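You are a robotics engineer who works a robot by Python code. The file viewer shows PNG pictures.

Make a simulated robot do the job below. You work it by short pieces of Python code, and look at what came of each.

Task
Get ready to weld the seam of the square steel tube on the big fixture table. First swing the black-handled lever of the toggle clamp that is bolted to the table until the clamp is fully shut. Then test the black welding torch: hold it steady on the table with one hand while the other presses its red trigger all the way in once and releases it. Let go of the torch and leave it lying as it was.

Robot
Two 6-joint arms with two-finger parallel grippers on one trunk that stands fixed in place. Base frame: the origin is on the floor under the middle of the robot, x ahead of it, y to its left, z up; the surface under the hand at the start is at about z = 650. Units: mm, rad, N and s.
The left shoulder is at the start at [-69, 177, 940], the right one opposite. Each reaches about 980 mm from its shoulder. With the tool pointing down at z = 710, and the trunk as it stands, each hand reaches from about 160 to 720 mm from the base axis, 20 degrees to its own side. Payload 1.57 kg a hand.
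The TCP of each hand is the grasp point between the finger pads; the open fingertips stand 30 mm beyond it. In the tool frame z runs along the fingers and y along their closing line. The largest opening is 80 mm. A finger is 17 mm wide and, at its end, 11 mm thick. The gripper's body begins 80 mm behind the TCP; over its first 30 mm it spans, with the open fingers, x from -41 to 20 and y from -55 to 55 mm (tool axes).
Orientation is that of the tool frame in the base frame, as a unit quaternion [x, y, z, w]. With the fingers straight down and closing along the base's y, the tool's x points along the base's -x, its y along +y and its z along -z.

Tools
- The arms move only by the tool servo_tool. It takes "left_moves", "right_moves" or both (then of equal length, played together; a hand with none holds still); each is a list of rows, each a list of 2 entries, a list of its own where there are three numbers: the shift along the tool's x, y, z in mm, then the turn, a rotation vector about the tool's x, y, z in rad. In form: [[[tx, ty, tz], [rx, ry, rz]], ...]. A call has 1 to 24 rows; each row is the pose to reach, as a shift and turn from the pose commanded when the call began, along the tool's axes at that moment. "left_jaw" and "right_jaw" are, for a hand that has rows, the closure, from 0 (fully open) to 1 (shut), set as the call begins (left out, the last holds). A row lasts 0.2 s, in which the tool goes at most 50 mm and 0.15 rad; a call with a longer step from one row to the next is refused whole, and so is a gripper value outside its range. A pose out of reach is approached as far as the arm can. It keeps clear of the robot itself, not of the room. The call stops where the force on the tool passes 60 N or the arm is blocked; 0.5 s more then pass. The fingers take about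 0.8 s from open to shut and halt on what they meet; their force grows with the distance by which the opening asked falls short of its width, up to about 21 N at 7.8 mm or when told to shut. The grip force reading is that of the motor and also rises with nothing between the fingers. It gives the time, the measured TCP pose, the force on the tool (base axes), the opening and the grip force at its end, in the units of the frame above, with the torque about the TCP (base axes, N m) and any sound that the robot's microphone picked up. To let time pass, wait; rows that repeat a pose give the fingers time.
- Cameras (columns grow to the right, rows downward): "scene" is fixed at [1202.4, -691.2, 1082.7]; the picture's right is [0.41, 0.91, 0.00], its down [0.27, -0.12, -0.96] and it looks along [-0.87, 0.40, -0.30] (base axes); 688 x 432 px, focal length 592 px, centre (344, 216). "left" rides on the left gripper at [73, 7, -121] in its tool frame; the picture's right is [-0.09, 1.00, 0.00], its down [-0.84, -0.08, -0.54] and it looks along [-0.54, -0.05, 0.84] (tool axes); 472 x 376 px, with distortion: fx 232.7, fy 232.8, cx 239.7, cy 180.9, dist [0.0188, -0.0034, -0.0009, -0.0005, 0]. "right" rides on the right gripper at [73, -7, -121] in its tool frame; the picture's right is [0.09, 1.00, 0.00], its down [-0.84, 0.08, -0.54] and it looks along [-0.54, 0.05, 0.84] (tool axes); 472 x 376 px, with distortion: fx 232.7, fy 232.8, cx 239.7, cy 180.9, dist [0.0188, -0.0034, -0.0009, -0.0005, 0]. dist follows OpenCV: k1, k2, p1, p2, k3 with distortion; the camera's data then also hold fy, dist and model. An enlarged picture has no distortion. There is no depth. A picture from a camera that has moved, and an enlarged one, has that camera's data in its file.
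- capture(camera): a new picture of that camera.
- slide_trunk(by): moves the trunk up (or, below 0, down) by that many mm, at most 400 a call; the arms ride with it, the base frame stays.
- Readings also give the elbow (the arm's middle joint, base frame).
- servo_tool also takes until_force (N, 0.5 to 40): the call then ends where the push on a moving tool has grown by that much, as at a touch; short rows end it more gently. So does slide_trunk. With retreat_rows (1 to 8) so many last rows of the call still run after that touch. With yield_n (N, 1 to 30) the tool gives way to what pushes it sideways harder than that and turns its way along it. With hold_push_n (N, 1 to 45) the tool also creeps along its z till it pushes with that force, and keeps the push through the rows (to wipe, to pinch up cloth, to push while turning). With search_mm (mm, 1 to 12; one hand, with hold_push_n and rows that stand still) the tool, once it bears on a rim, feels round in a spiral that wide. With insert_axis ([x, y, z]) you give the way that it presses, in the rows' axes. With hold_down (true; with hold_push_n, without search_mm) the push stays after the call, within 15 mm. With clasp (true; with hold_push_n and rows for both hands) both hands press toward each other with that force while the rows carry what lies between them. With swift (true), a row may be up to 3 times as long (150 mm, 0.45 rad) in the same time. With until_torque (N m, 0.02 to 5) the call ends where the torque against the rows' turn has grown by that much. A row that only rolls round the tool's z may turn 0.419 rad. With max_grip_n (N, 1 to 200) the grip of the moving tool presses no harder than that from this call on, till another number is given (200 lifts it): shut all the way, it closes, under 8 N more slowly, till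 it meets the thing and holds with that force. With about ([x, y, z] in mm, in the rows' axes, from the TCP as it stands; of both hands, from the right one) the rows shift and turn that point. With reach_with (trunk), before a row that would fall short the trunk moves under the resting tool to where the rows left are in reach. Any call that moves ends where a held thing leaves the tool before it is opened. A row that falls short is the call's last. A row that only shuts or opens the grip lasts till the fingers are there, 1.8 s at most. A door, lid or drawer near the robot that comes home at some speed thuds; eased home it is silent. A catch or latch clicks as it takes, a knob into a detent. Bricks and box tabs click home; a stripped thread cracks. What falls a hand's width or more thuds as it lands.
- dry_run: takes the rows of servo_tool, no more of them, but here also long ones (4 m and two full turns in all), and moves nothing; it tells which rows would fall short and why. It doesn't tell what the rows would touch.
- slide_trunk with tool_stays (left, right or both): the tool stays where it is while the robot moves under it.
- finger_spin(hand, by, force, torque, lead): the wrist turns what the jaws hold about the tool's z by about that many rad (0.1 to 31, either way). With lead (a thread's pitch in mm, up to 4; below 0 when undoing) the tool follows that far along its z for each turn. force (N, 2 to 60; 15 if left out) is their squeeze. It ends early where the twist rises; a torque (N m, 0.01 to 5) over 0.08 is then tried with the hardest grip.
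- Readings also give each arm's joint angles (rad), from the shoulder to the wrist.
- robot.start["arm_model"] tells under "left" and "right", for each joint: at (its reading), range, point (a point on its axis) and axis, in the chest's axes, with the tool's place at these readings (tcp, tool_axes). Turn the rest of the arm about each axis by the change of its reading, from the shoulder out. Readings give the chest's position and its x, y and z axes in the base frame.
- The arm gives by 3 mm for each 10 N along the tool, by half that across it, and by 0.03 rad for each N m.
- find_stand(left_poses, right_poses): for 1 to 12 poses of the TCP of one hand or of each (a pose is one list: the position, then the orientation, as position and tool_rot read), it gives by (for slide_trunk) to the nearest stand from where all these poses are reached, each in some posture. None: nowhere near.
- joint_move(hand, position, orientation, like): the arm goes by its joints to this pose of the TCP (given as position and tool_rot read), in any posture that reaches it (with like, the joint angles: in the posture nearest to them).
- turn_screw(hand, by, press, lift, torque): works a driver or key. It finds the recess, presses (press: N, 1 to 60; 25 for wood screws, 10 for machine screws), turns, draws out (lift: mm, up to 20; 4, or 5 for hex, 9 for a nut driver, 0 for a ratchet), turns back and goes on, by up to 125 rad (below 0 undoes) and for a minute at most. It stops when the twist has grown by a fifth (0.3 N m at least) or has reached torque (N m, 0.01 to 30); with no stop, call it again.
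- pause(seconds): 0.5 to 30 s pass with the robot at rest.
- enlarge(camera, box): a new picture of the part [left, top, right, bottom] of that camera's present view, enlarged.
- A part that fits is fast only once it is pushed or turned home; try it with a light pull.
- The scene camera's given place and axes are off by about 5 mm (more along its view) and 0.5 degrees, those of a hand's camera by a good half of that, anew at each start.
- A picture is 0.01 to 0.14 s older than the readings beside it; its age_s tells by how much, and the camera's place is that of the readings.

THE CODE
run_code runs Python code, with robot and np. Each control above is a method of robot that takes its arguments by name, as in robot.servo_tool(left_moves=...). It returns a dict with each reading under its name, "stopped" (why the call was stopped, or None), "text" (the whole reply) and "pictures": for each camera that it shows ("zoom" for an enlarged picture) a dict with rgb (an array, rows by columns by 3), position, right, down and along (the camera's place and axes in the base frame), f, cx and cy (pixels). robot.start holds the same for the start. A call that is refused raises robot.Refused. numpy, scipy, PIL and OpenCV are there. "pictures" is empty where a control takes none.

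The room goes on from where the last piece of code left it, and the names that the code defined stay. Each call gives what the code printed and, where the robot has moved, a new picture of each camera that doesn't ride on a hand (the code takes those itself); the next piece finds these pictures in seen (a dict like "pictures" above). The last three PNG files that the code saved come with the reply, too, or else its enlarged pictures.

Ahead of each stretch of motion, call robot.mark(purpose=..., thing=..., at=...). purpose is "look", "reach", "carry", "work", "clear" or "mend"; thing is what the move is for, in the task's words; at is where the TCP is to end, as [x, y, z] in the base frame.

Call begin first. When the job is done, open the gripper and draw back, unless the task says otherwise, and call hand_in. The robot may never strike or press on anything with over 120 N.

Request:
begin()

```text
The code runs in /workdir/runs/start0.
time: 0.0
left_position: [578.9, -78.3, 976.5]
left_tool_rot: [-0.001, 1.0, 0.0, 0.0]
left_force: [0.1, 0.4, 0.0]
left_wrist_torque: [0.02, 0.02, -0.02]
left_grip_width: 79.8
left_grasp_force: 0.0
left_joint angles: [-0.405, 0.885, 0.0, 1.086, -0.068, 1.412, 0.41]
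left_elbow: [209.2, 72.1, 1112.1]
right_position: [376.6, -422.5, 960.5]
right_tool_rot: [-0.001, 1.0, 0.001, 0.0]
right_force: [0.1, -0.1, 0.2]
right_wrist_torque: [0.0, 0.03, -0.02]
right_grip_width: 80.3
right_grasp_force: 0.0
right_joint angles: [0.555, 0.15, 0.0, 1.649, 0.093, 1.424, -0.562]
right_elbow: [30.6, -206.0, 1267.4]
trunk travel left (down, up): [-224.0, 103.0]
chest position: [-99.3, 0.8, 945.5]
chest axes: [[0.985, 0.0, -0.1727], [0.0, 1.0, 0.0], [0.1727, 0.0, 0.985]]
at 0 s; pictures: scene
```

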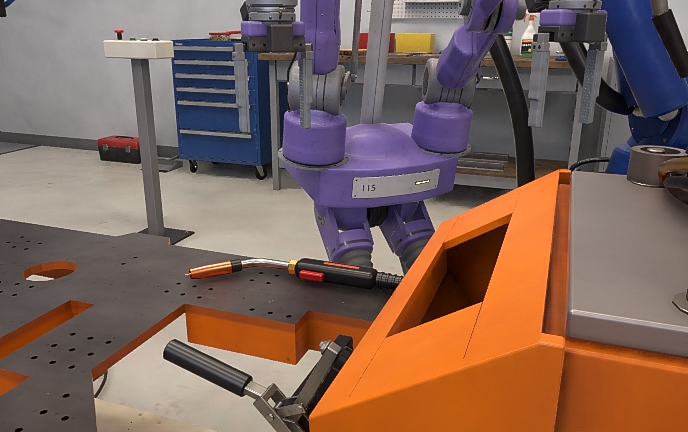

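```python
from PIL import Image
import json
print({k:v for k,v in robot.start.items() if k not in('pictures','text')})
def sv(p,n):
    Image.fromarray(p['rgb']).save(n)
L0=robot.capture(camera='left')['pictures']['left']
R0=robot.capture(camera='right')['pictures']['right']
for n,p in(('l0',L0),('r0',R0)):
    Image.fromarray(p['rgb']).resize((944,752),Image.LANCZOS).save(n+'.png')
    print({k:v for k,v in p.items() if k!='rgb'})
S0=robot.start['pictures']['scene']
print({k:v for k,v in S0.items() if k!='rgb'})
```

```text
{'stopped': None, 'time': 0.0, 'left_position': [578.9, -78.3, 976.5], 'left_tool_rot': [-0.001, 1.0, 0.0, 0.0], 'left_force': [0.1, 0.4, 0.0], 'left_wrist_torque': [0.02, 0.02, -0.02], 'left_grip_width': 79.8, 'left_grasp_force': 0.0, 'left_joint angles': [-0.405, 0.885, 0.0, 1.086, -0.068, 1.412, 0.41], 'left_elbow': [209.2, 72.1, 1112.1], 'right_position': [376.6, -422.5, 960.5], 'right_tool_rot': [-0.001, 1.0, 0.001, 0.0], 'right_force': [0.1, -0.1, 0.2], 'right_wrist_torque': [0.0, 0.03, -0.02], 'right_grip_width': 80.3, 'right_grasp_force': 0.0, 'right_joint angles': [0.555, 0.15, 0.0, 1.649, 0.093, 1.424, -0.562], 'right_elbow': [30.6, -206.0, 1267.4], 'trunk travel left (down, up)': [-224.0, 103.0], 'chest position': [-99.3, 0.8, 945.5], 'chest axes': [[0.985, 0.0, -0.1727], [0.0, 1.0, 0.0], [0.1727, 0.0, 0.985]], 'arm_model': {'left': {'at': [-0.40457, 0.88506, 0.0, 1.08472, -0.06877, 1.41127, 0.41015], 'range': [[-2.25147, 2.25147], [-0.90757, 1.46608], [0.0, 0.0], [0.48869, 2.9147], [-2.86234, 2.86234], [-2.00713, 2.00713], [-3.00197, 3.00197]], 'point': [[30.0, 176.6, -161.9], [30.0, 176.6, 0.0], [103.3, 145.2, 65.2], [274.2, 72.0, 217.3], [531.7, -38.3, 365.3], [623.6, -77.6, 365.3], [634.8, -77.6, 301.3]], 'axis': [[0.0, 0.0, 1.0], [0.0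, 0.0, 0.0], [0.0, 0.0, 0.0], [0.0, 0.0, 0.0], [-0.9193, 0.3937, 0.0], [0.3927, 0.9171, 0.0688], [-0.1727, 0.0001, 0.985]], 'slides': [False, False, False, False, False, False, False], 'tcp': [661.6, -77.7, 148.6], 'tool_axes': [[-0.985, 0.0, -0.1727], [0.0, 1.0, -0.0001], [0.1727, -0.0001, -0.985]]}, 'right': {'at': [0.55501, 0.14975, 0.0, 1.64951, 0.09215, 1.42349, -0.56182], 'range': [[-2.25147, 2.25147], [-0.90757, 1.46608], [0.0, 0.0], [0.48869, 2.9147], [-2.86234, 2.86234], [-2.00713, 2.00713], [-3.00197, 3.00197]], 'point': [[30.0, -176.6, -161.9], [30.0, -176.6, 0.0], [43.1, -184.7, 101.8], [73.5, -203.5, 339.4], [341.9, -370.0, 314.5], [426.9, -422.6, 314.5], [438.1, -422.6, 250.4]], 'axis': [[0.0, 0.0, -1.0], [0.0, 0.0, 0.0], [0.0, 0.0, 0.0], [0.0, 0.0, 0.0], [0.8499, -0.5269, 0.0], [0.5247, 0.8463, 0.092], [0.1726, 0.0, -0.985]], 'slides': [False, False, False, False, False, False, False], 'tcp': [464.9, -422.6, 97.8], 'tool_axes': [[-0.985, 0.0, -0.1726], [0.0, 1.0, 0.0], [0.1726, 0.0, -0.985]]}}}
{'position': array([ 506. ,  -71.9, 1098.5]), 'right': array([9.080e-02, 9.959e-01, 9.000e-04]), 'down': array([ 0.8373, -0.0769,  0.5413]), 'along': array([ 0.5392, -0.0484, -0.8408]), 'f': 232.7, 'cx': 239.7, 'cy': 180.9, 'fy': 232.8, 'dist': array([ 0.0188, -0.0034, -0.0009, -0.0005,  0.    ]), 'model': 'radial', 'age_s': 0.089}
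{'position': array([ 302.7, -430.3, 1081.2]), 'right': array([-9.300e-02,  9.956e-01, -9.000e-04]), 'down': array([0.8365, 0.0786, 0.5423]), 'along': array([ 0.5401,  0.0496, -0.8402]), 'f': 232.7, 'cx': 239.7, 'cy': 180.9, 'fy': 232.8, 'dist': array([ 0.0188, -0.0034, -0.0009, -0.0005,  0.    ]), 'model': 'radial', 'age_s': 0.094}
{'position': array([1202.4, -691.2, 1082.7]), 'right': array([0.4139, 0.9103, 0.    ]), 'down': array([ 0.269 , -0.1223, -0.9554]), 'along': array([-0.8697,  0.3954, -0.2955]), 'f': 592.2, 'cx': 344.0, 'cy': 216.0, 'age_s': 0.107}
at 0 s; pictures: l0.png, r0.png
```

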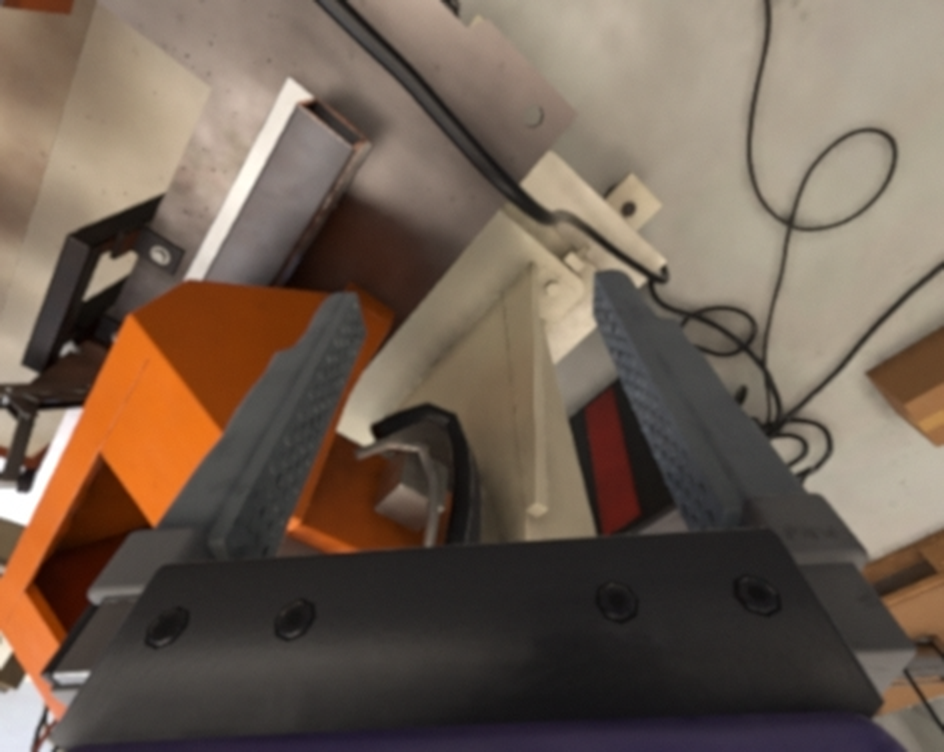

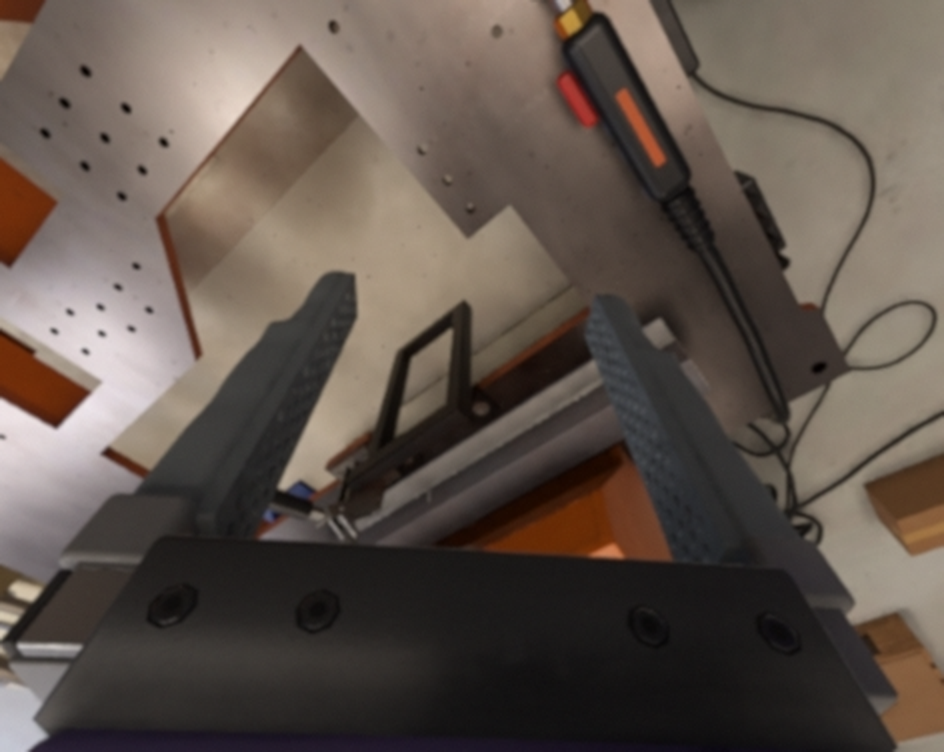

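```python
def enl(cam,box,n=None):
    p=robot.enlarge(camera=cam,box=box)['pictures']['zoom']
    if n: sv(p,n)
    print(n,p['rgb'].shape,{k:v for k,v in p.items() if k!='rgb'})
    return p
Z1=enl('scene',[150,300,370,432],'z1.png')
Z2=enl('scene',[170,220,430,330],'z2.png')
Z3=enl('scene',[240,320,380,432],'z3.png')
```

```text
z1.png (432, 688, 3) {'position': array([1202.4, -691.2, 1082.7]), 'right': array([0.4139, 0.9103, 0.    ]), 'down': array([ 0.269 , -0.1223, -0.9554]), 'along': array([-0.8697,  0.3954, -0.2955]), 'f': 1852.0, 'cx': 606.7, 'cy': -243.5, 'age_s': 0.107}
z2.png (432, 688, 3) {'position': array([1202.4, -691.2, 1082.7]), 'right': array([0.4139, 0.9103, 0.    ]), 'down': array([ 0.269 , -0.1223, -0.9554]), 'along': array([-0.8697,  0.3954, -0.2955]), 'f': 1567.1, 'cx': 460.4, 'cy': 59.9, 'age_s': 0.107}
z3.png (432, 688, 3) {'position': array([1202.4, -691.2, 1082.7]), 'right': array([0.4139, 0.9103, 0.    ]), 'down': array([ 0.269 , -0.1223, -0.9554]), 'along': array([-0.8697,  0.3954, -0.2955]), 'f': 2284.3, 'cx': 475.1, 'cy': -401.1, 'age_s': 0.107}
at 0 s; pictures: z1.png, z2.png, z3.png
```

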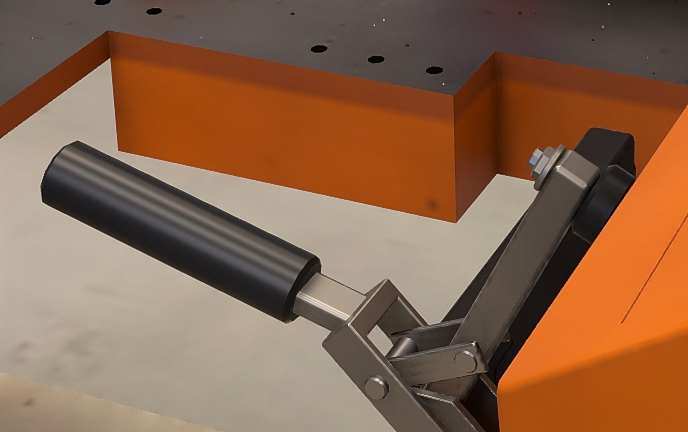

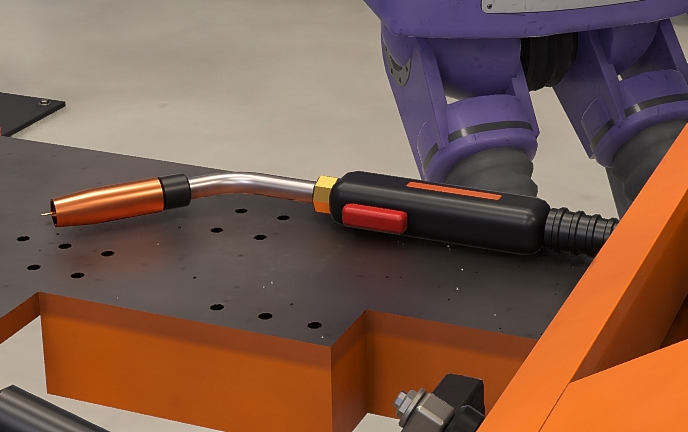

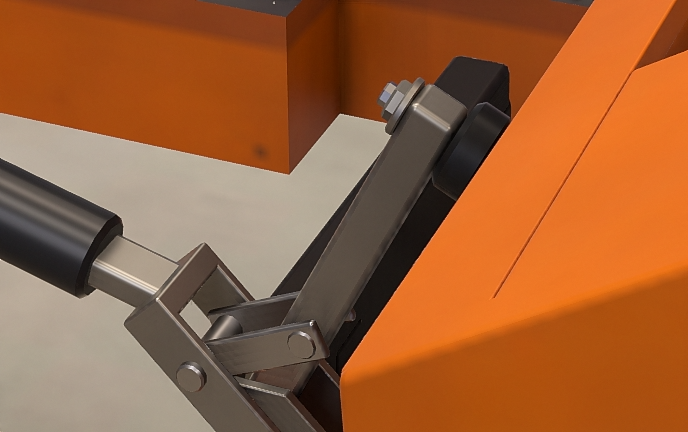

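```python
ZR1=enl('right',[110,160,260,280],'zr1.png')
ZL1=enl('left',[0,80,160,270],'zl1.png')
ZR2=enl('right',[250,0,400,130],'zr2.png')
```

```text
zr1.png (376, 472, 3) {'position': array([ 302.7, -430.3, 1081.2]), 'right': array([-9.300e-02,  9.956e-01, -9.000e-04]), 'down': array([0.8365, 0.0786, 0.5423]), 'along': array([ 0.5401,  0.0496, -0.8402]), 'f': 731.4, 'cx': 406.4, 'cy': 65.6, 'age_s': 0.094}
zl1.png (376, 472, 3) {'position': array([ 506. ,  -71.9, 1098.5]), 'right': array([9.080e-02, 9.959e-01, 9.000e-04]), 'down': array([ 0.8373, -0.0769,  0.5413]), 'along': array([ 0.5392, -0.0484, -0.8408]), 'f': 463.7, 'cx': 485.3, 'cy': 199.5, 'age_s': 0.089}
zr2.png (376, 472, 3) {'position': array([ 302.7, -430.3, 1081.2]), 'right': array([-9.300e-02,  9.956e-01, -9.000e-04]), 'down': array([0.8365, 0.0786, 0.5423]), 'along': array([ 0.5401,  0.0496, -0.8402]), 'f': 682.2, 'cx': -12.2, 'cy': 523.9, 'age_s': 0.094}
at 0 s; pictures: zr1.png, zl1.png, zr2.png
```

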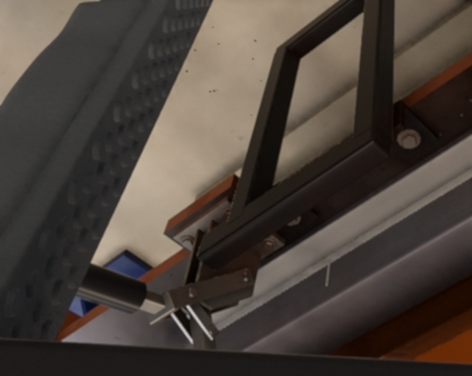

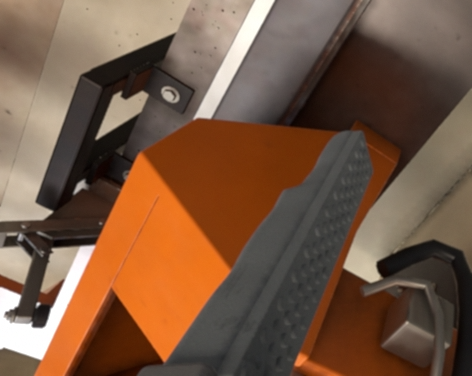

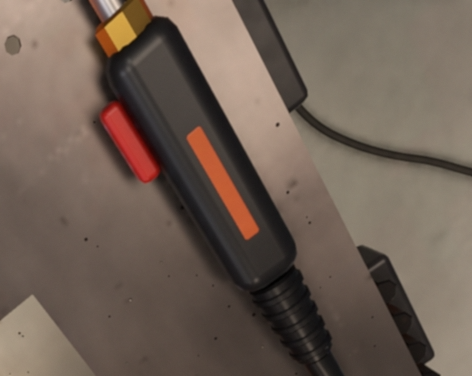

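```python
import cv2
from scipy.spatial.transform import Rotation as Rot
np.set_printoptions(precision=3,suppress=True,linewidth=150)
def ray(p,u,v):
    if 'dist' in p and p['dist'] is not None:
        K=np.array([[p['f'],0,p['cx']],[0,p.get('fy',p['f']),p['cy']],[0,0,1]])
        x,y=cv2.undistortPoints(np.array([[[u,v]]],float),K,np.array(p['dist']))[0,0]
    else:
        x=(u-p['cx'])/p['f'];y=(v-p['cy'])/p['f']
    d=np.array(p['right'])*x+np.array(p['down'])*y+np.array(p['along'])
    return np.array(p['position'],float),d/np.linalg.norm(d)
def tri(*obs):
    A=np.zeros((3,3));b=np.zeros(3);rs=[ray(*o) for o in obs]
    for o,d in rs:
        M=np.eye(3)-np.outer(d,d);A+=M;b+=M@o
    X=np.linalg.solve(A,b)
    return X,[round(float(np.linalg.norm(np.cross(X-o,d))),1) for o,d in rs]
def onz(p,u,v,z):
    o,d=ray(p,u,v);return o+d*(z-o[2])/d[2]
def proj(p,X):
    X=np.array(X,float)-p['position']
    c=np.array([X@p['right'],X@p['down'],X@p['along']])
    x,y=c[0]/c[2],c[1]/c[2]
    if 'dist' in p:
        k1,k2,p1,p2,k3=p['dist'];r2=x*x+y*y;s=1+k1*r2+k2*r2*r2
        x,y=x*s+2*p1*x*y+p2*(r2+2*x*x),y*s+p1*(r2+2*y*y)+2*p2*x*y
    return np.array([p['f']*x+p['cx'],p.get('fy',p['f'])*y+p['cy']])
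# table corners
print('tbl a',tri((Z1,109,31),(R0,300/2,46/2)))
print('tbl b',tri((Z1,454,95),(R0,468/2,238/2)))
print('tbl c',tri((Z1,495,52),(R0,511/2,205/2)))
print('label1',tri((Z2,409,184),(ZR2,194,130)))
print('label2',tri((Z2,500,197),(ZR2,252,237)))
print('handle base',tri((Z1,305,290),(ZR1,143,299)))
print('spindle nut',tri((Z1,535,160),(ZL1,8,316)))
print('pad',tri((Z1,605,203),(ZL1,41,316)))
print('frame corner',tri((Z1,608,132),(ZL1,83,76),(ZR1,378,145)))
```

```text
tbl a (array([ 307.496, -563.599,  666.401]), [1.5, 1.5])
tbl b (array([ 439.349, -426.862,  663.063]), [1.6, 1.6])
tbl c (array([ 406.252, -392.278,  663.99 ]), [1.1, 1.1])
label1 (array([ 313.025, -326.728,  699.394]), [2.6, 2.6])
label2 (array([ 358.276, -282.902,  698.928]), [3.4, 3.4])
handle base (array([ 711.618, -569.329,  756.651]), [0.9, 0.9])
spindle nut (array([ 768.365, -513.593,  815.951]), [2.9, 2.9])
pad (array([ 780.542, -498.227,  805.742]), [1.8, 1.8])
frame corner (array([ 597.737, -417.932,  718.46 ]), [2.5, 1.6, 3.3])
at 0 s; pictures: none, as the robot has not moved
```

```python
def enl2(cam,box,n,s=2,gam=1.0):
    p=robot.enlarge(camera=cam,box=box)['pictures']['zoom']
    im=(255*(p['rgb']/255.)**gam).astype(np.uint8)
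    Image.fromarray(im).resize((im.shape[1]*s,im.shape[0]*s),Image.LANCZOS).save(n)
    return p
ZR3=enl2('right',[130,215,210,279],'zr3.png',2,0.6)
ZL2=enl2('left',[0,150,90,255],'zl2.png',2,0.6)
Z4=enl2('scene',[290,140,688,432],'z4.png',2,0.9)
```

```text
at 0 s; pictures: zr3.png, zl2.png, z4.png
```

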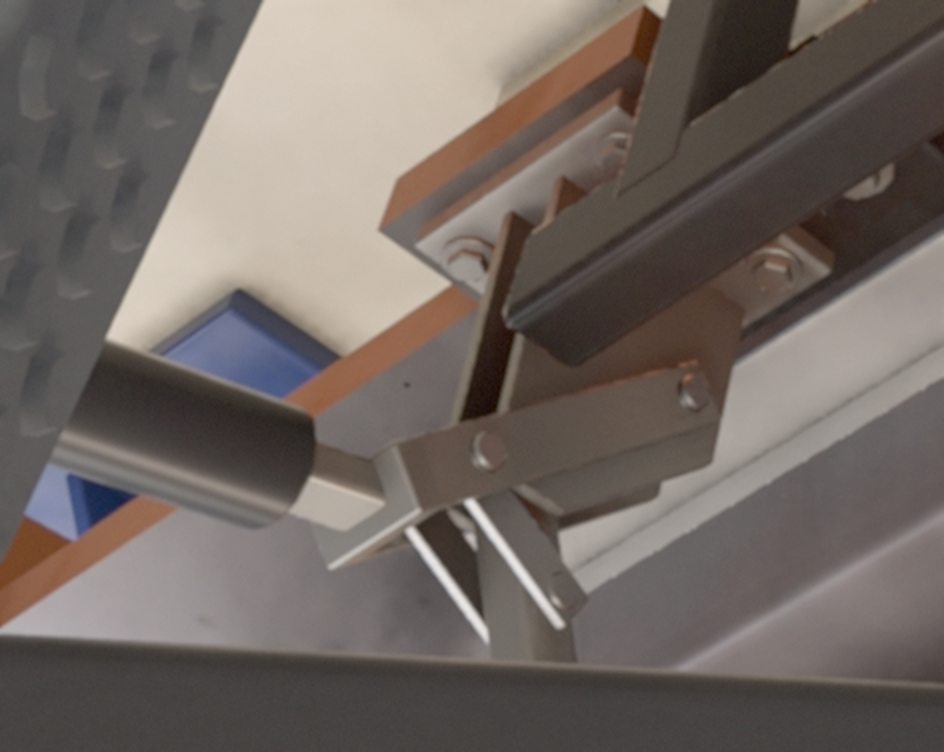

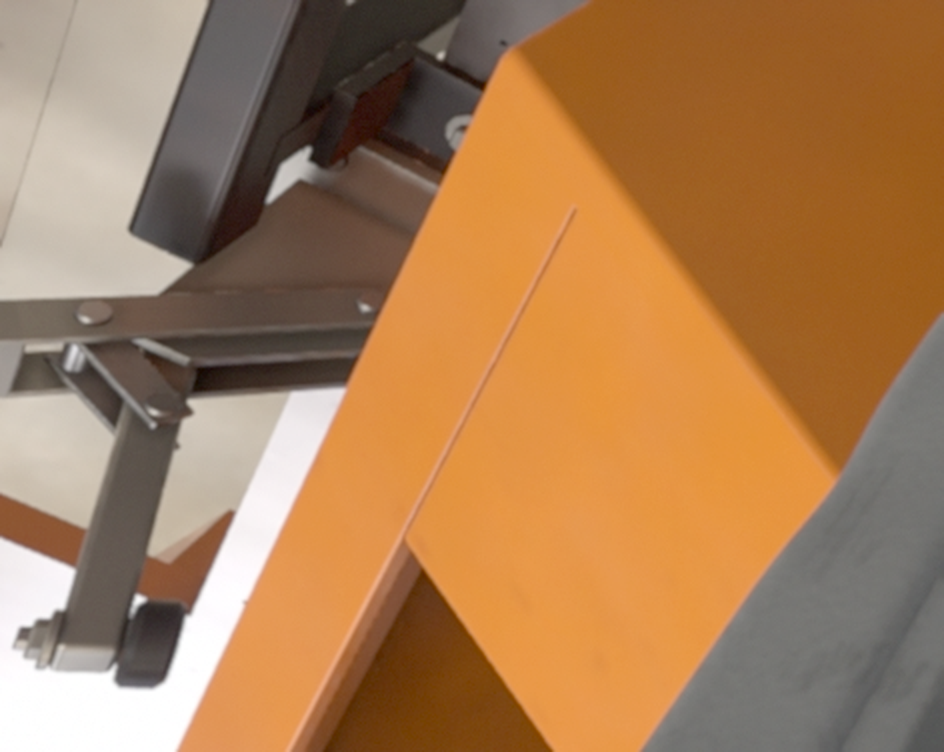

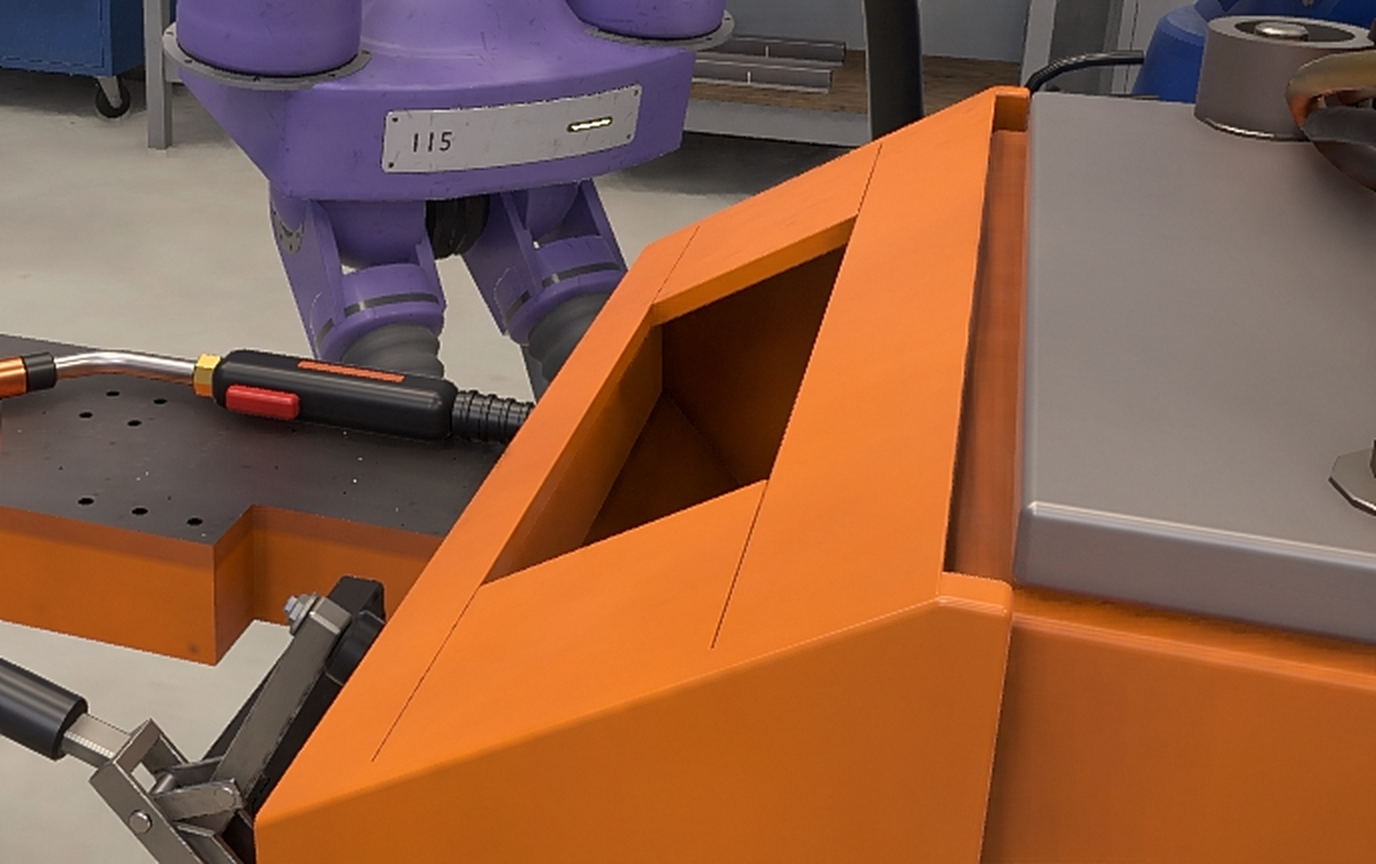

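```python
h=lambda p,u,v:(p,(u+0.5)/2-0.5,(v+0.5)/2-0.5)
pts={}
def T(n,*o):
    X,e=tri(*o);pts[n]=X;print(n,X,e)
T('A near',h(ZR3,693,391),h(ZL2,373,303))
T('B near',h(ZR3,489,452),h(ZL2,94,312))
T('C near',h(ZR3,564,592),h(ZL2,162,405))
T('nut',(Z3,385,97),h(ZL2,18,638))
T('pad',(Z3,475,150),h(ZL2,150,643))
T('hbase',(Z3,105,258),h(ZR3,290,475))
T('frame end',h(ZR3,508,322),h(ZL2,131,232))
T('frame end2',h(ZR3,578,364),h(ZL2,198,263))
T('or1',h(Z4,648,246),h(ZL2,510,48))
T('or2',h(Z4,652,304),h(ZL2,405,537))
T('or3',h(Z4,698,228),h(ZL2,574,207))
for n,X in pts.items():
    a=np.radians(45.5);U=np.array([np.cos(a),np.sin(a),0]);N=np.array([np.sin(a),-np.cos(a),0])
    print(n,np.round([X@U,X@N,X[2]],1))
```

```text
A near [ 761.241 -512.683  688.696] [1.3, 1.3]
B near [ 730.256 -542.118  732.461] [1.4, 1.4]
C near [ 753.072 -526.419  745.428] [1.3, 1.3]
nut [ 766.671 -514.154  815.681] [2.0, 2.0]
pad [ 780.495 -497.848  805.616] [1.6, 1.6]
hbase [ 711.966 -570.253  756.759] [0.4, 0.4]
frame end [ 718.843 -543.01   710.647] [1.5, 1.5]
frame end2 [ 730.006 -530.317  710.618] [1.2, 1.2]
or1 [ 610.319 -285.928  854.315] [1.4, 1.4]
or2 [ 700.861 -344.661  866.623] [1.4, 1.4]
or3 [ 633.121 -277.623  867.872] [1.1, 1.1]
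A near [167.9 902.3 688.7]
B near [125.2 900.8 732.5]
C near [152.4 906.1 745.4]
nut [170.6 907.2 815.7]
pad [192.  905.6 805.6]
hbase [ 92.3 907.5 756.8]
frame end [116.5 893.3 710.6]
frame end2 [133.4 892.4 710.6]
or1 [223.8 635.7 854.3]
or2 [245.4 741.5 866.6]
or3 [245.7 646.2 867.9]
at 0 s; pictures: none, as the robot has not moved
```

```python
a=np.radians(45.5);U=np.array([np.cos(a),np.sin(a),0]);N=np.array([np.sin(a),-np.cos(a),0]);Zv=np.array([0,0,1.])
def W(u,n,z): return U*u+N*n+Zv*z
def unz(X): return np.array([X@U,X@N,X[2]])
def onn(p,u,v,n):
    o,d=ray(p,u,v);return o+d*(n-o@N)/(d@N)
for nm,(u,v) in dict(tip_top=(78,141),tip_bot=(44,203),base_top=(318,257),base_bot=(286,322),tipc=(52,168),forkTL=(388,279)).items():
    print(nm,unz(onn(Z1,u,v,909)))
for nm,(u,v),n in (('B far',(376,386),921),('C far',(465,361),917),('fork far top',(347,320),920),('fork far bot',(323,344),920)):
    print(nm,unz(onn(Z1,u,v,n)))
def projv(p,X):
    X=X-p['position'];c=np.stack([X@p['right'],X@p['down'],X@p['along']],-1)
    x,y=c[...,0]/c[...,2],c[...,1]/c[...,2]
    if 'dist' in p:
        k1,k2,p1,p2,k3=p['dist'];r2=x*x+y*y;s=1+k1*r2+k2*r2*r2
        x,y=x*s+2*p1*x*y+p2*(r2+2*x*x),y*s+p1*(r2+2*y*y)+2*p2*x*y
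    return (p['f']*x+p['cx']).astype(np.float32),(p.get('fy',p['f'])*y+p['cy']).astype(np.float32)
def rectn(p,n,ur,zr,s=3,gam=0.7):
    uu,zz=np.meshgrid(np.arange(ur[0],ur[1],1/s),np.arange(zr[1],zr[0],-1/s))
    X=uu[...,None]*U+n*N+zz[...,None]*Zv
    mx,my=projv(p,X);im=cv2.remap(p['rgb'],mx,my,cv2.INTER_CUBIC)
    im=(255*(im/255.)**gam).astype(np.uint8)
    for u in range(int(np.ceil(ur[0]/20)*20),int(ur[1]),20):
        x=int((u-ur[0])*s);cv2.line(im,(x,0),(x,8),(0,255,0),1);cv2.putText(im,str(u),(x-10,20),0,0.35,(0,255,0),1)
        for z in range(int(np.ceil(zr[0]/20)*20),int(zr[1]),20): cv2.circle(im,(x,int((zr[1]-z)*s)),1,(0,255,0),-1)
    for z in range(int(np.ceil(zr[0]/20)*20),int(zr[1]),20):
        y=int((zr[1]-z)*s);cv2.putText(im,str(z),(0,y+4),0,0.35,(0,255,0),1)
    return im
Image.fromarray(rectn(Z1,909,(-10,280),(650,900))).save('a.png')
Image.fromarray(rectn(ZL2,901,(-10,280),(650,900))).save('b.png')
Image.fromarray(rectn(ZR1,901,(-10,280),(650,900))).save('c.png')
```

```text
tip_top [ 14.323 909.    794.437]
tip_bot [ -1.135 909.    769.181]
base_top [ 98.25  909.    770.871]
base_bot [ 85.732 909.    745.109]
tipc [  3.351 909.    782.724]
forkTL [121.788 909.    768.428]
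B far [122.653 921.    739.231]
C far [150.272 917.    751.973]
fork far top [113.351 920.    759.239]
fork far bot [104.783 920.    748.899]
at 0 s; pictures: a.png, b.png, c.png
```

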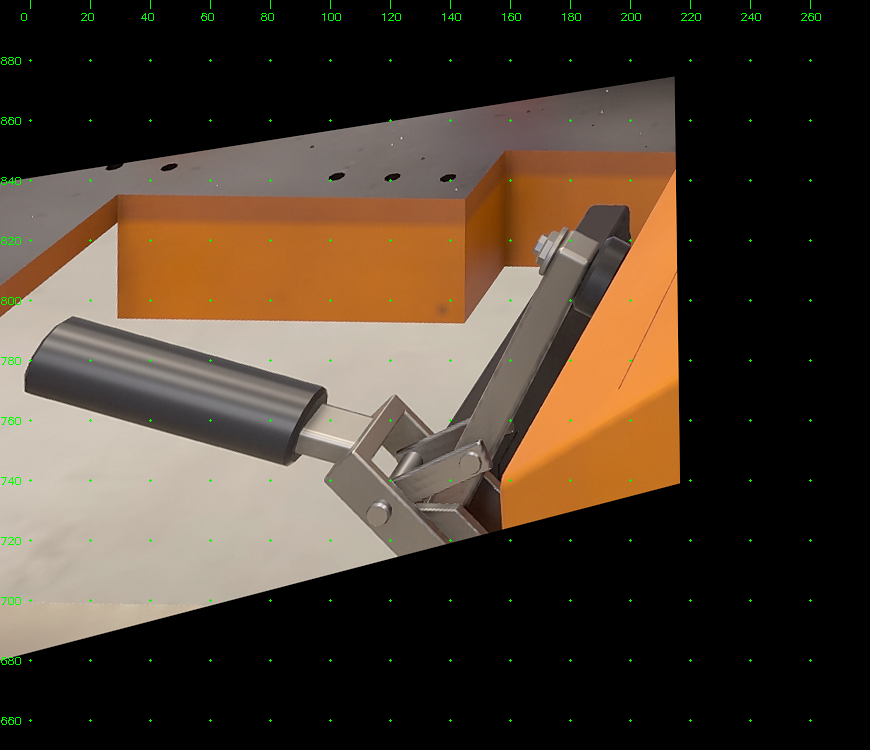

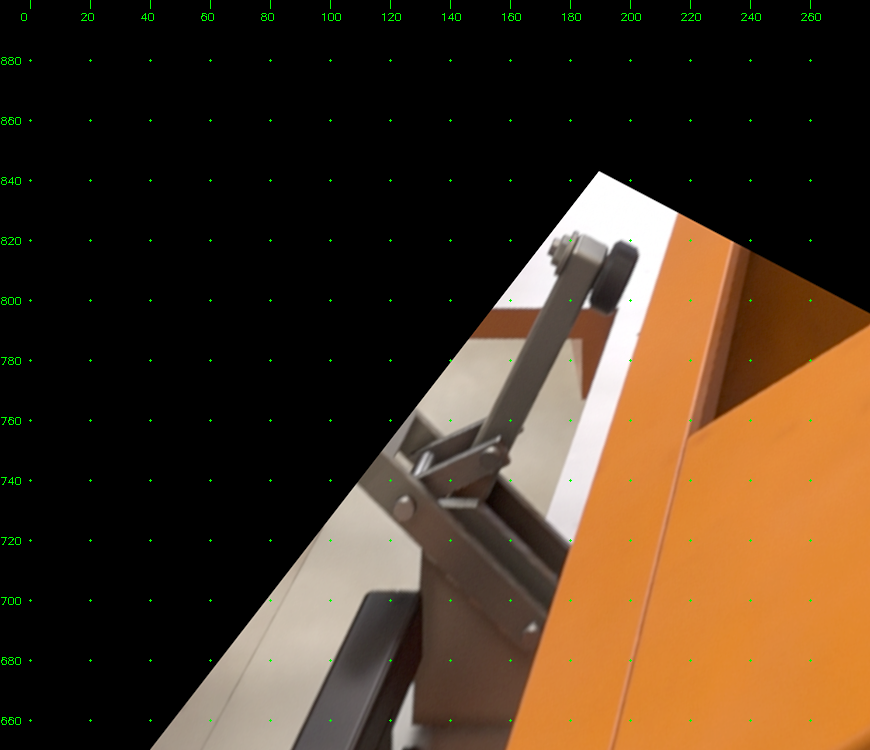

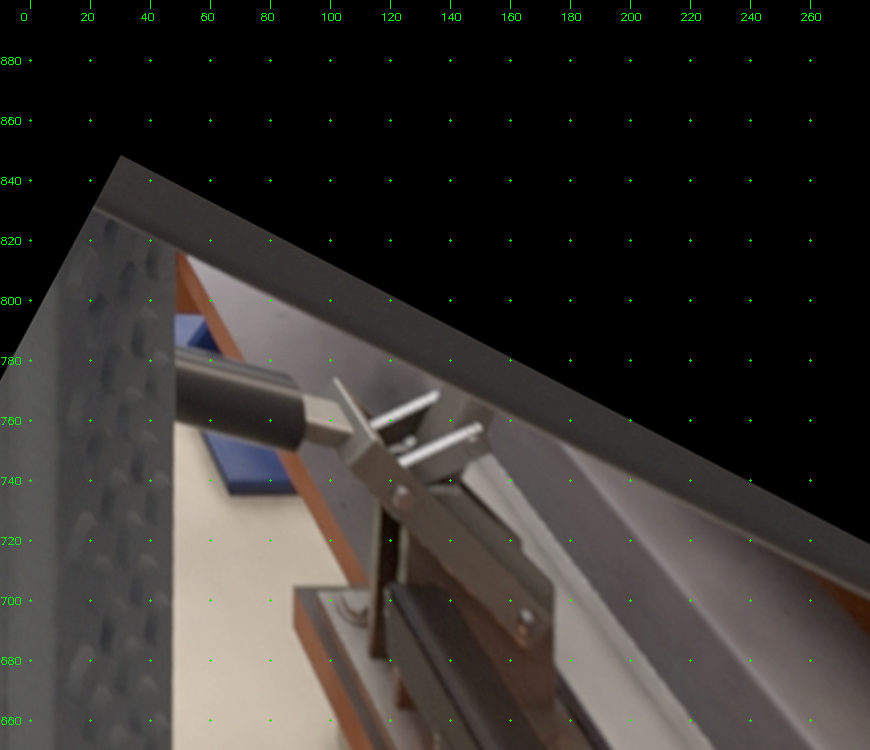

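```python
from scipy.spatial.transform import Slerp
state=dict(robot.start)
def pose(hand,s=None):
    s=s or state
    return np.array(s[hand+'_position'],float),Rot.from_quat(s[hand+'_tool_rot'])
def rows_from(p0,R0,poses):
    return [[[float(x) for x in R0.inv().apply(p-p0)],[float(x) for x in (R0.inv()*R).as_rotvec()]] for p,R in poses]
def frame(y,z):
    z=z/np.linalg.norm(z);y=y-z*(y@z);y/=np.linalg.norm(y)
    return Rot.from_matrix(np.stack([np.cross(y,z),y,z],1))
def bez(P,t):
    P=[np.array(p,float) for p in P]
    while len(P)>1: P=[(1-t)*a+t*b for a,b in zip(P[:-1],P[1:])]
    return P[0]
def ease(t,a=0.25):
    v=1/(1-a)
    return v*t*t/(2*a) if t<a else (1-v*(1-t)**2/(2*a) if t>1-a else v*(t-a/2))
def path(P,Ra,Rb,n):
    sl=Slerp([0,1],Rot.concatenate([Ra,Rb]))
    return [(bez(P,ease(i/n)),sl(min(1,ease(i/n)))) for i in range(1,n+1)]
def steps(p0,R0,ps):
    q=[(p0,R0)]+ps
    return max(np.linalg.norm(b[0]-a[0]) for a,b in zip(q,q[1:])),max((a[1].inv()*b[1]).magnitude() for a,b in zip(q,q[1:]))
def show(r,hands=('left','right')):
    global state
    state.update({k:v for k,v in r.items() if k!='pictures'})
    print(r['text'])
th=np.radians(164.5);hv=np.cos(th)*U+np.sin(th)*Zv;tv=np.sin(th)*U-np.cos(th)*Zv
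A=W(167,909,689);tip=W(5,909,781.5);G=tip-hv*24
for phi in (35,42,50):
    ph=np.radians(phi);zt=np.cos(ph)*N-np.sin(ph)*hv;Rg=frame(tv,zt)
    pre=G-zt*75
    p0,Rr=pose('right')
    ps=path([p0,pre+np.array([-90,10,60]),pre],Rr,Rg,10)+[(G,Rg)]
    for d in (10,20,30,40,50,56):
        Q=Rot.from_rotvec(-N*np.radians(d));ps.append((A+Q.apply(G-A),Q*Rg))
    print(phi,pre,unz(ps[-2][0]),(Rr.inv()*Rg).magnitude())
    print(robot.dry_run(right_moves=rows_from(p0,Rr,ps))['text'])
```

```text
35 [ 595.184 -603.57   786.582] [143.68  909.    850.718] 1.9828675280364
every row is in reach
42 [ 594.41  -612.492  788.498] [143.68  909.    850.718] 1.904866376125671
every row is in reach
50 [ 594.869 -622.763  790.44 ] [143.68  909.    850.718] 1.8197086806911833
every row is in reach
at 0 s; pictures: scene
```

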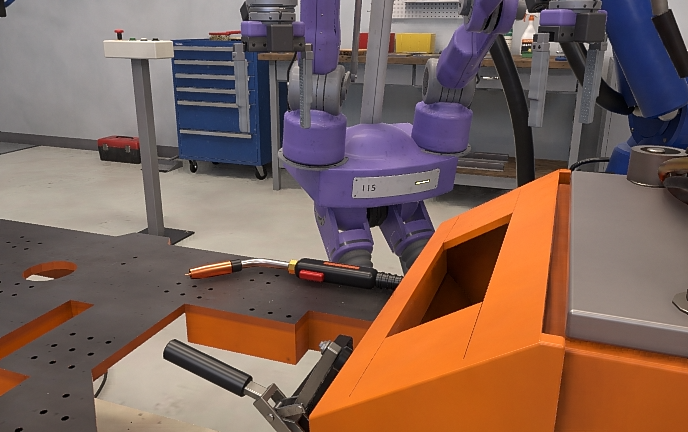

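```python
AM=robot.start['arm_model']
from scipy.optimize import least_squares
def wrist_ik(hand,p,R,q0=None,s=None):
    s=s or state;m=AM[hand];C=np.array(s['chest axes']).T;c=np.array(s['chest position'])
    pc=C.T@(p-c);Rc=Rot.from_matrix(C.T@R.as_matrix())
    P=np.array(m['point']);ax=np.array(m['axis']);at=np.array(m['at']);T0=Rot.from_matrix(np.array(m['tool_axes']).T)
    wl=T0.inv().apply(P[5]-np.array(m['tcp']))
    w=pc+Rc.apply(wl)
    d0=P[5]-P[1];d=w-P[1]
    yaw=np.arctan2(d[1],d[0])-np.arctan2(d0[1],d0[0])
    Y=Rot.from_rotvec([0,0,yaw])
    f=lambda q:(Rc.inv()*Y*Rot.from_rotvec(ax[4]*(q[0]-at[4]))*Rot.from_rotvec(ax[5]*(q[1]-at[5]))*Rot.from_rotvec(ax[6]*(q[2]-at[6]))*T0).as_rotvec()
    q=least_squares(f,q0 if q0 is not None else np.array(s[hand+'_joint angles'][4:])).x
    rad=np.hypot(d[0],d[1])-100
    return q,at[0]+yaw*ax[0][2],np.hypot(rad,d[2]),C@w+c
phi=45;ph=np.radians(phi);zt=np.cos(ph)*N-np.sin(ph)*hv;Rg=frame(tv,zt)
pre=G-zt*75
p0,Rr=pose('right')
app=path([p0,pre-zt*110+Zv*40,pre],Rr,Rg,18)
print(steps(p0,Rr,app))
ps=app+[(G,Rg)]
for d in (10,20,30,40,50,56):
    Q=Rot.from_rotvec(-N*np.radians(d));ps.append((A+Q.apply(G-A),Q*Rg))
q=None
for p,R in ps:
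    q,q1,r,w=wrist_ik('right',p,R,q);print(p.round(),q,round(q1,2),round(r),w.round(),unz(p+R.apply([73,-7,-121])).round())
print(robot.dry_run(right_moves=rows_from(p0,Rr,app))['text'])
```

```text
(np.float64(31.629388323644836), 0.1386964117045767)
[ 378. -426.  959.] [ 0.107  1.422 -0.566] 0.56 485 [ 376. -428. 1179.] [ -96.  521. 1079.]
[ 384. -435.  953.] [ 0.146  1.413 -0.568] 0.59 487 [ 375. -442. 1173.] [-102.  529. 1071.]
[ 393. -450.  944.] [ 0.211  1.401 -0.569] 0.63 491 [ 374. -465. 1163.] [-111.  542. 1058.]
[ 405. -470.  932.] [ 0.301  1.386 -0.564] 0.68 497 [ 371. -495. 1148.] [-122.  560. 1040.]
[ 421. -493.  918.] [ 0.413  1.369 -0.55 ] 0.73 503 [ 366. -528. 1128.] [-133.  580. 1017.]
[ 437. -515.  903.] [ 0.527  1.35  -0.525] 0.77 509 [ 362. -559. 1105.] [-141.  599.  993.]
[ 454. -534.  889.] [ 0.638  1.327 -0.493] 0.8 515 [ 357. -585. 1080.] [-146.  616.  969.]
[ 470. -552.  875.] [ 0.747  1.299 -0.454] 0.83 519 [ 353. -606. 1054.] [-148.  632.  945.]
[ 486. -567.  862.] [ 0.853  1.262 -0.41 ] 0.84 523 [ 350. -623. 1026.] [-147.  646.  922.]
[ 502. -581.  850.] [ 0.956  1.216 -0.364] 0.85 526 [ 348. -634.  998.] [-143.  659.  899.]
[ 518. -592.  838.] [ 1.057  1.16  -0.318] 0.85 528 [ 348. -641.  969.] [-135.  672.  878.]
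[ 534. -601.  827.] [ 1.157  1.094 -0.273] 0.85 529 [ 350. -644.  939.] [-124.  683.  857.]
[ 550. -608.  816.] [ 1.256  1.016 -0.233] 0.83 531 [ 354. -642.  909.] [-110.  693.  837.]
[ 566. -613.  806.] [ 1.353  0.931 -0.201] 0.81 532 [ 360. -635.  881.] [-94. 703. 820.]
[ 578. -615.  799.] [ 1.434  0.856 -0.183] 0.79 534 [ 367. -628.  859.] [-79. 710. 807.]
[ 587. -616.  793.] [ 1.495  0.799 -0.176] 0.78 535 [ 373. -621.  843.] [-67. 715. 798.]
[ 593. -616.  790.] [ 1.533  0.764 -0.174] 0.77 536 [ 377. -616.  834.] [-60. 718. 793.]
[ 594. -616.  789.] [ 1.547  0.752 -0.174] 0.76 537 [ 378. -614.  831.] [-58. 719. 792.]
[ 668. -617.  775.] [ 1.545  0.678 -0.172] 0.69 593 [ 452. -615.  817.] [ -6. 772. 777.]
[ 680. -605.  798.] [ 1.339  0.629 -0.129] 0.66 589 [ 471. -596.  865.] [ 12. 772. 806.]
[ 695. -590.  817.] [ 1.1    0.577 -0.047] 0.61 591 [ 495. -571.  908.] [ 34. 772. 831.]
[ 711. -573.  833.] [0.816 0.535 0.087] 0.56 599 [ 524. -542.  944.] [ 61. 772. 852.]
[ 730. -554.  844.] [0.488 0.519 0.272] 0.5 612 [ 557. -508.  972.] [ 91. 772. 868.]
[ 749. -535.  851.] [0.152 0.543 0.471] 0.43 631 [ 593. -472.  992.] [123. 772. 879.]
[ 761. -522.  852.] [-0.034  0.578  0.576] 0.39 643 [ 615. -449. 1000.] [143. 772. 882.]
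every row is in reach
at 0 s; pictures: scene
```

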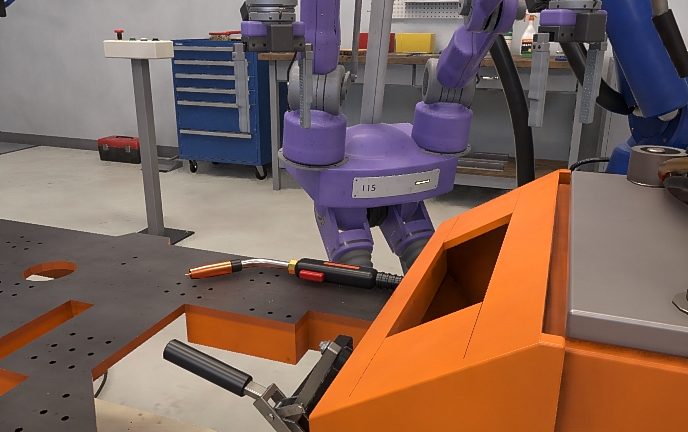

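```python
robot.mark(purpose='reach',thing='black-handled lever of the toggle clamp',at=[float(x) for x in G])
r=robot.servo_tool(right_moves=rows_from(p0,Rr,app),right_jaw=0.25);show(r)
cmdR=app[-1]
R1=robot.capture(camera='right')['pictures']['right']
def big(p,n,s=2,gam=1.0):
    im=(255*(p['rgb']/255.)**gam).astype(np.uint8)
    Image.fromarray(im).resize((im.shape[1]*s,im.shape[0]*s),Image.LANCZOS).save(n)
big(R1,'r1.png')
for n,X in dict(A=A,G=G,tip=tip,**pts).items(): print(n,proj(R1,X)*2)
```

```text
time: 4.1
left_position: [578.9, -78.3, 976.4]
left_tool_rot: [-0.001, 1.0, 0.0, 0.0]
left_force: [0.4, -0.2, -0.1]
left_wrist_torque: [0.02, 0.01, 0.0]
left_grip_width: 79.8
left_grasp_force: 0.1
left_joint angles: [-0.405, 0.885, 0.0, 1.086, -0.068, 1.412, 0.41]
left_elbow: [209.2, 72.1, 1112.1]
right_position: [596.4, -615.4, 788.6]
right_tool_rot: [0.492, 0.592, 0.403, 0.495]
right_force: [0.1, -0.2, 0.3]
right_wrist_torque: [0.0, 0.04, 0.0]
right_grip_width: 59.8
right_grasp_force: 0.1
right_joint angles: [0.761, 1.033, 0.0, 2.283, 1.55, 0.747, -0.178]
right_elbow: [174.3, -378.1, 1075.6]
right joints allow a turn about the tool's z of: [3.142, -2.793]
trunk travel left (down, up): [-224.0, 103.0]
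chest position: [-99.2, 0.8, 945.5]
chest axes: [[0.985, 0.0, -0.1727], [0.0, 1.0, 0.0], [0.1727, 0.0, 0.985]]
A [409.321 -48.593]
G [480.861 257.118]
tip [477.102 309.84 ]
A near [408.259 -65.272]
B near [464.406  32.964]
C near [508.382   7.882]
nut [654.624  29.408]
pad [647.93  -13.793]
hbase [489.606 120.025]
frame end [411.574  15.807]
frame end2 [424.997 -15.612]
or1 [ 329164.686 -527084.994]
or2 [1134.439 -604.56 ]
or3 [ 1.067e+08 -1.607e+08]
at 4 s; pictures: scene, r1.png
```

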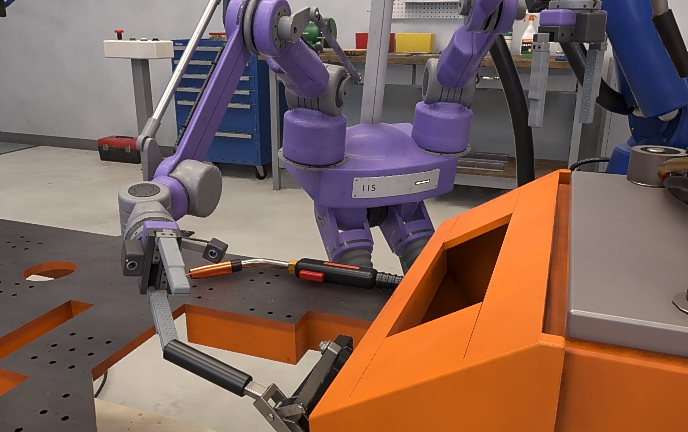

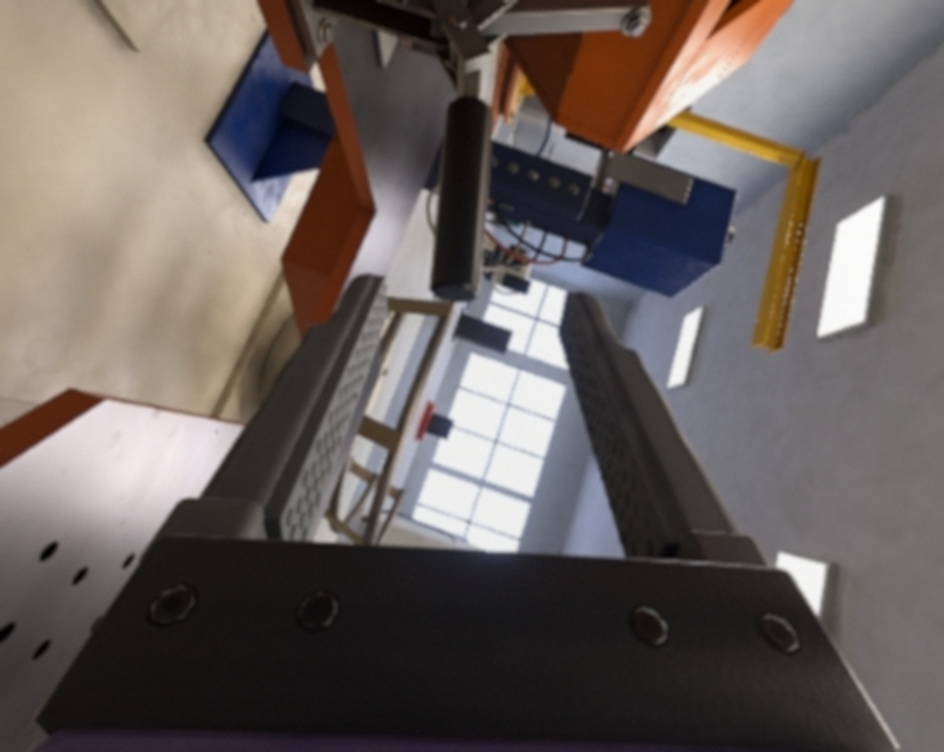

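```python
S1=seen['scene'];st1=dict(state)
ZR4=enl2('right',[150,0,350,160],'zr4.png',2,0.6)
ZR5=enl2('right',[190,0,280,72],'zr5.png',2,0.5)
Z5=enl2('scene',[110,260,290,380],'z5.png',2,0.8)
print({k:v for k,v in ZR4.items() if k!='rgb'})
p,R=pose('right')
for sy in(-1,1):
  for sx in (-1,1):
    for o in (0,11): print(sy,sx,o,proj(Z5,p+R.apply([8.5*sx,sy*(29.9+o),30]))*2+0.5)
```

```text
{'position': array([ 473.8, -546.2,  790.8]), 'right': array([0.183, 0.284, 0.941]), 'down': array([-0.498, -0.799,  0.338]), 'along': array([ 0.848, -0.53 , -0.005]), 'f': 551.1, 'cx': 211.5, 'cy': 424.2, 'age_s': 0.088}
-1 -1 0 [467.825 692.299]
-1 -1 11 [457.341 752.363]
-1 1 0 [584.345 685.876]
-1 1 11 [573.251 745.235]
1 -1 0 [527.284 351.663]
1 -1 11 [538.697 286.279]
1 1 0 [647.231 349.418]
1 1 11 [659.296 284.871]
at 4 s; pictures: zr4.png, zr5.png, z5.png
```

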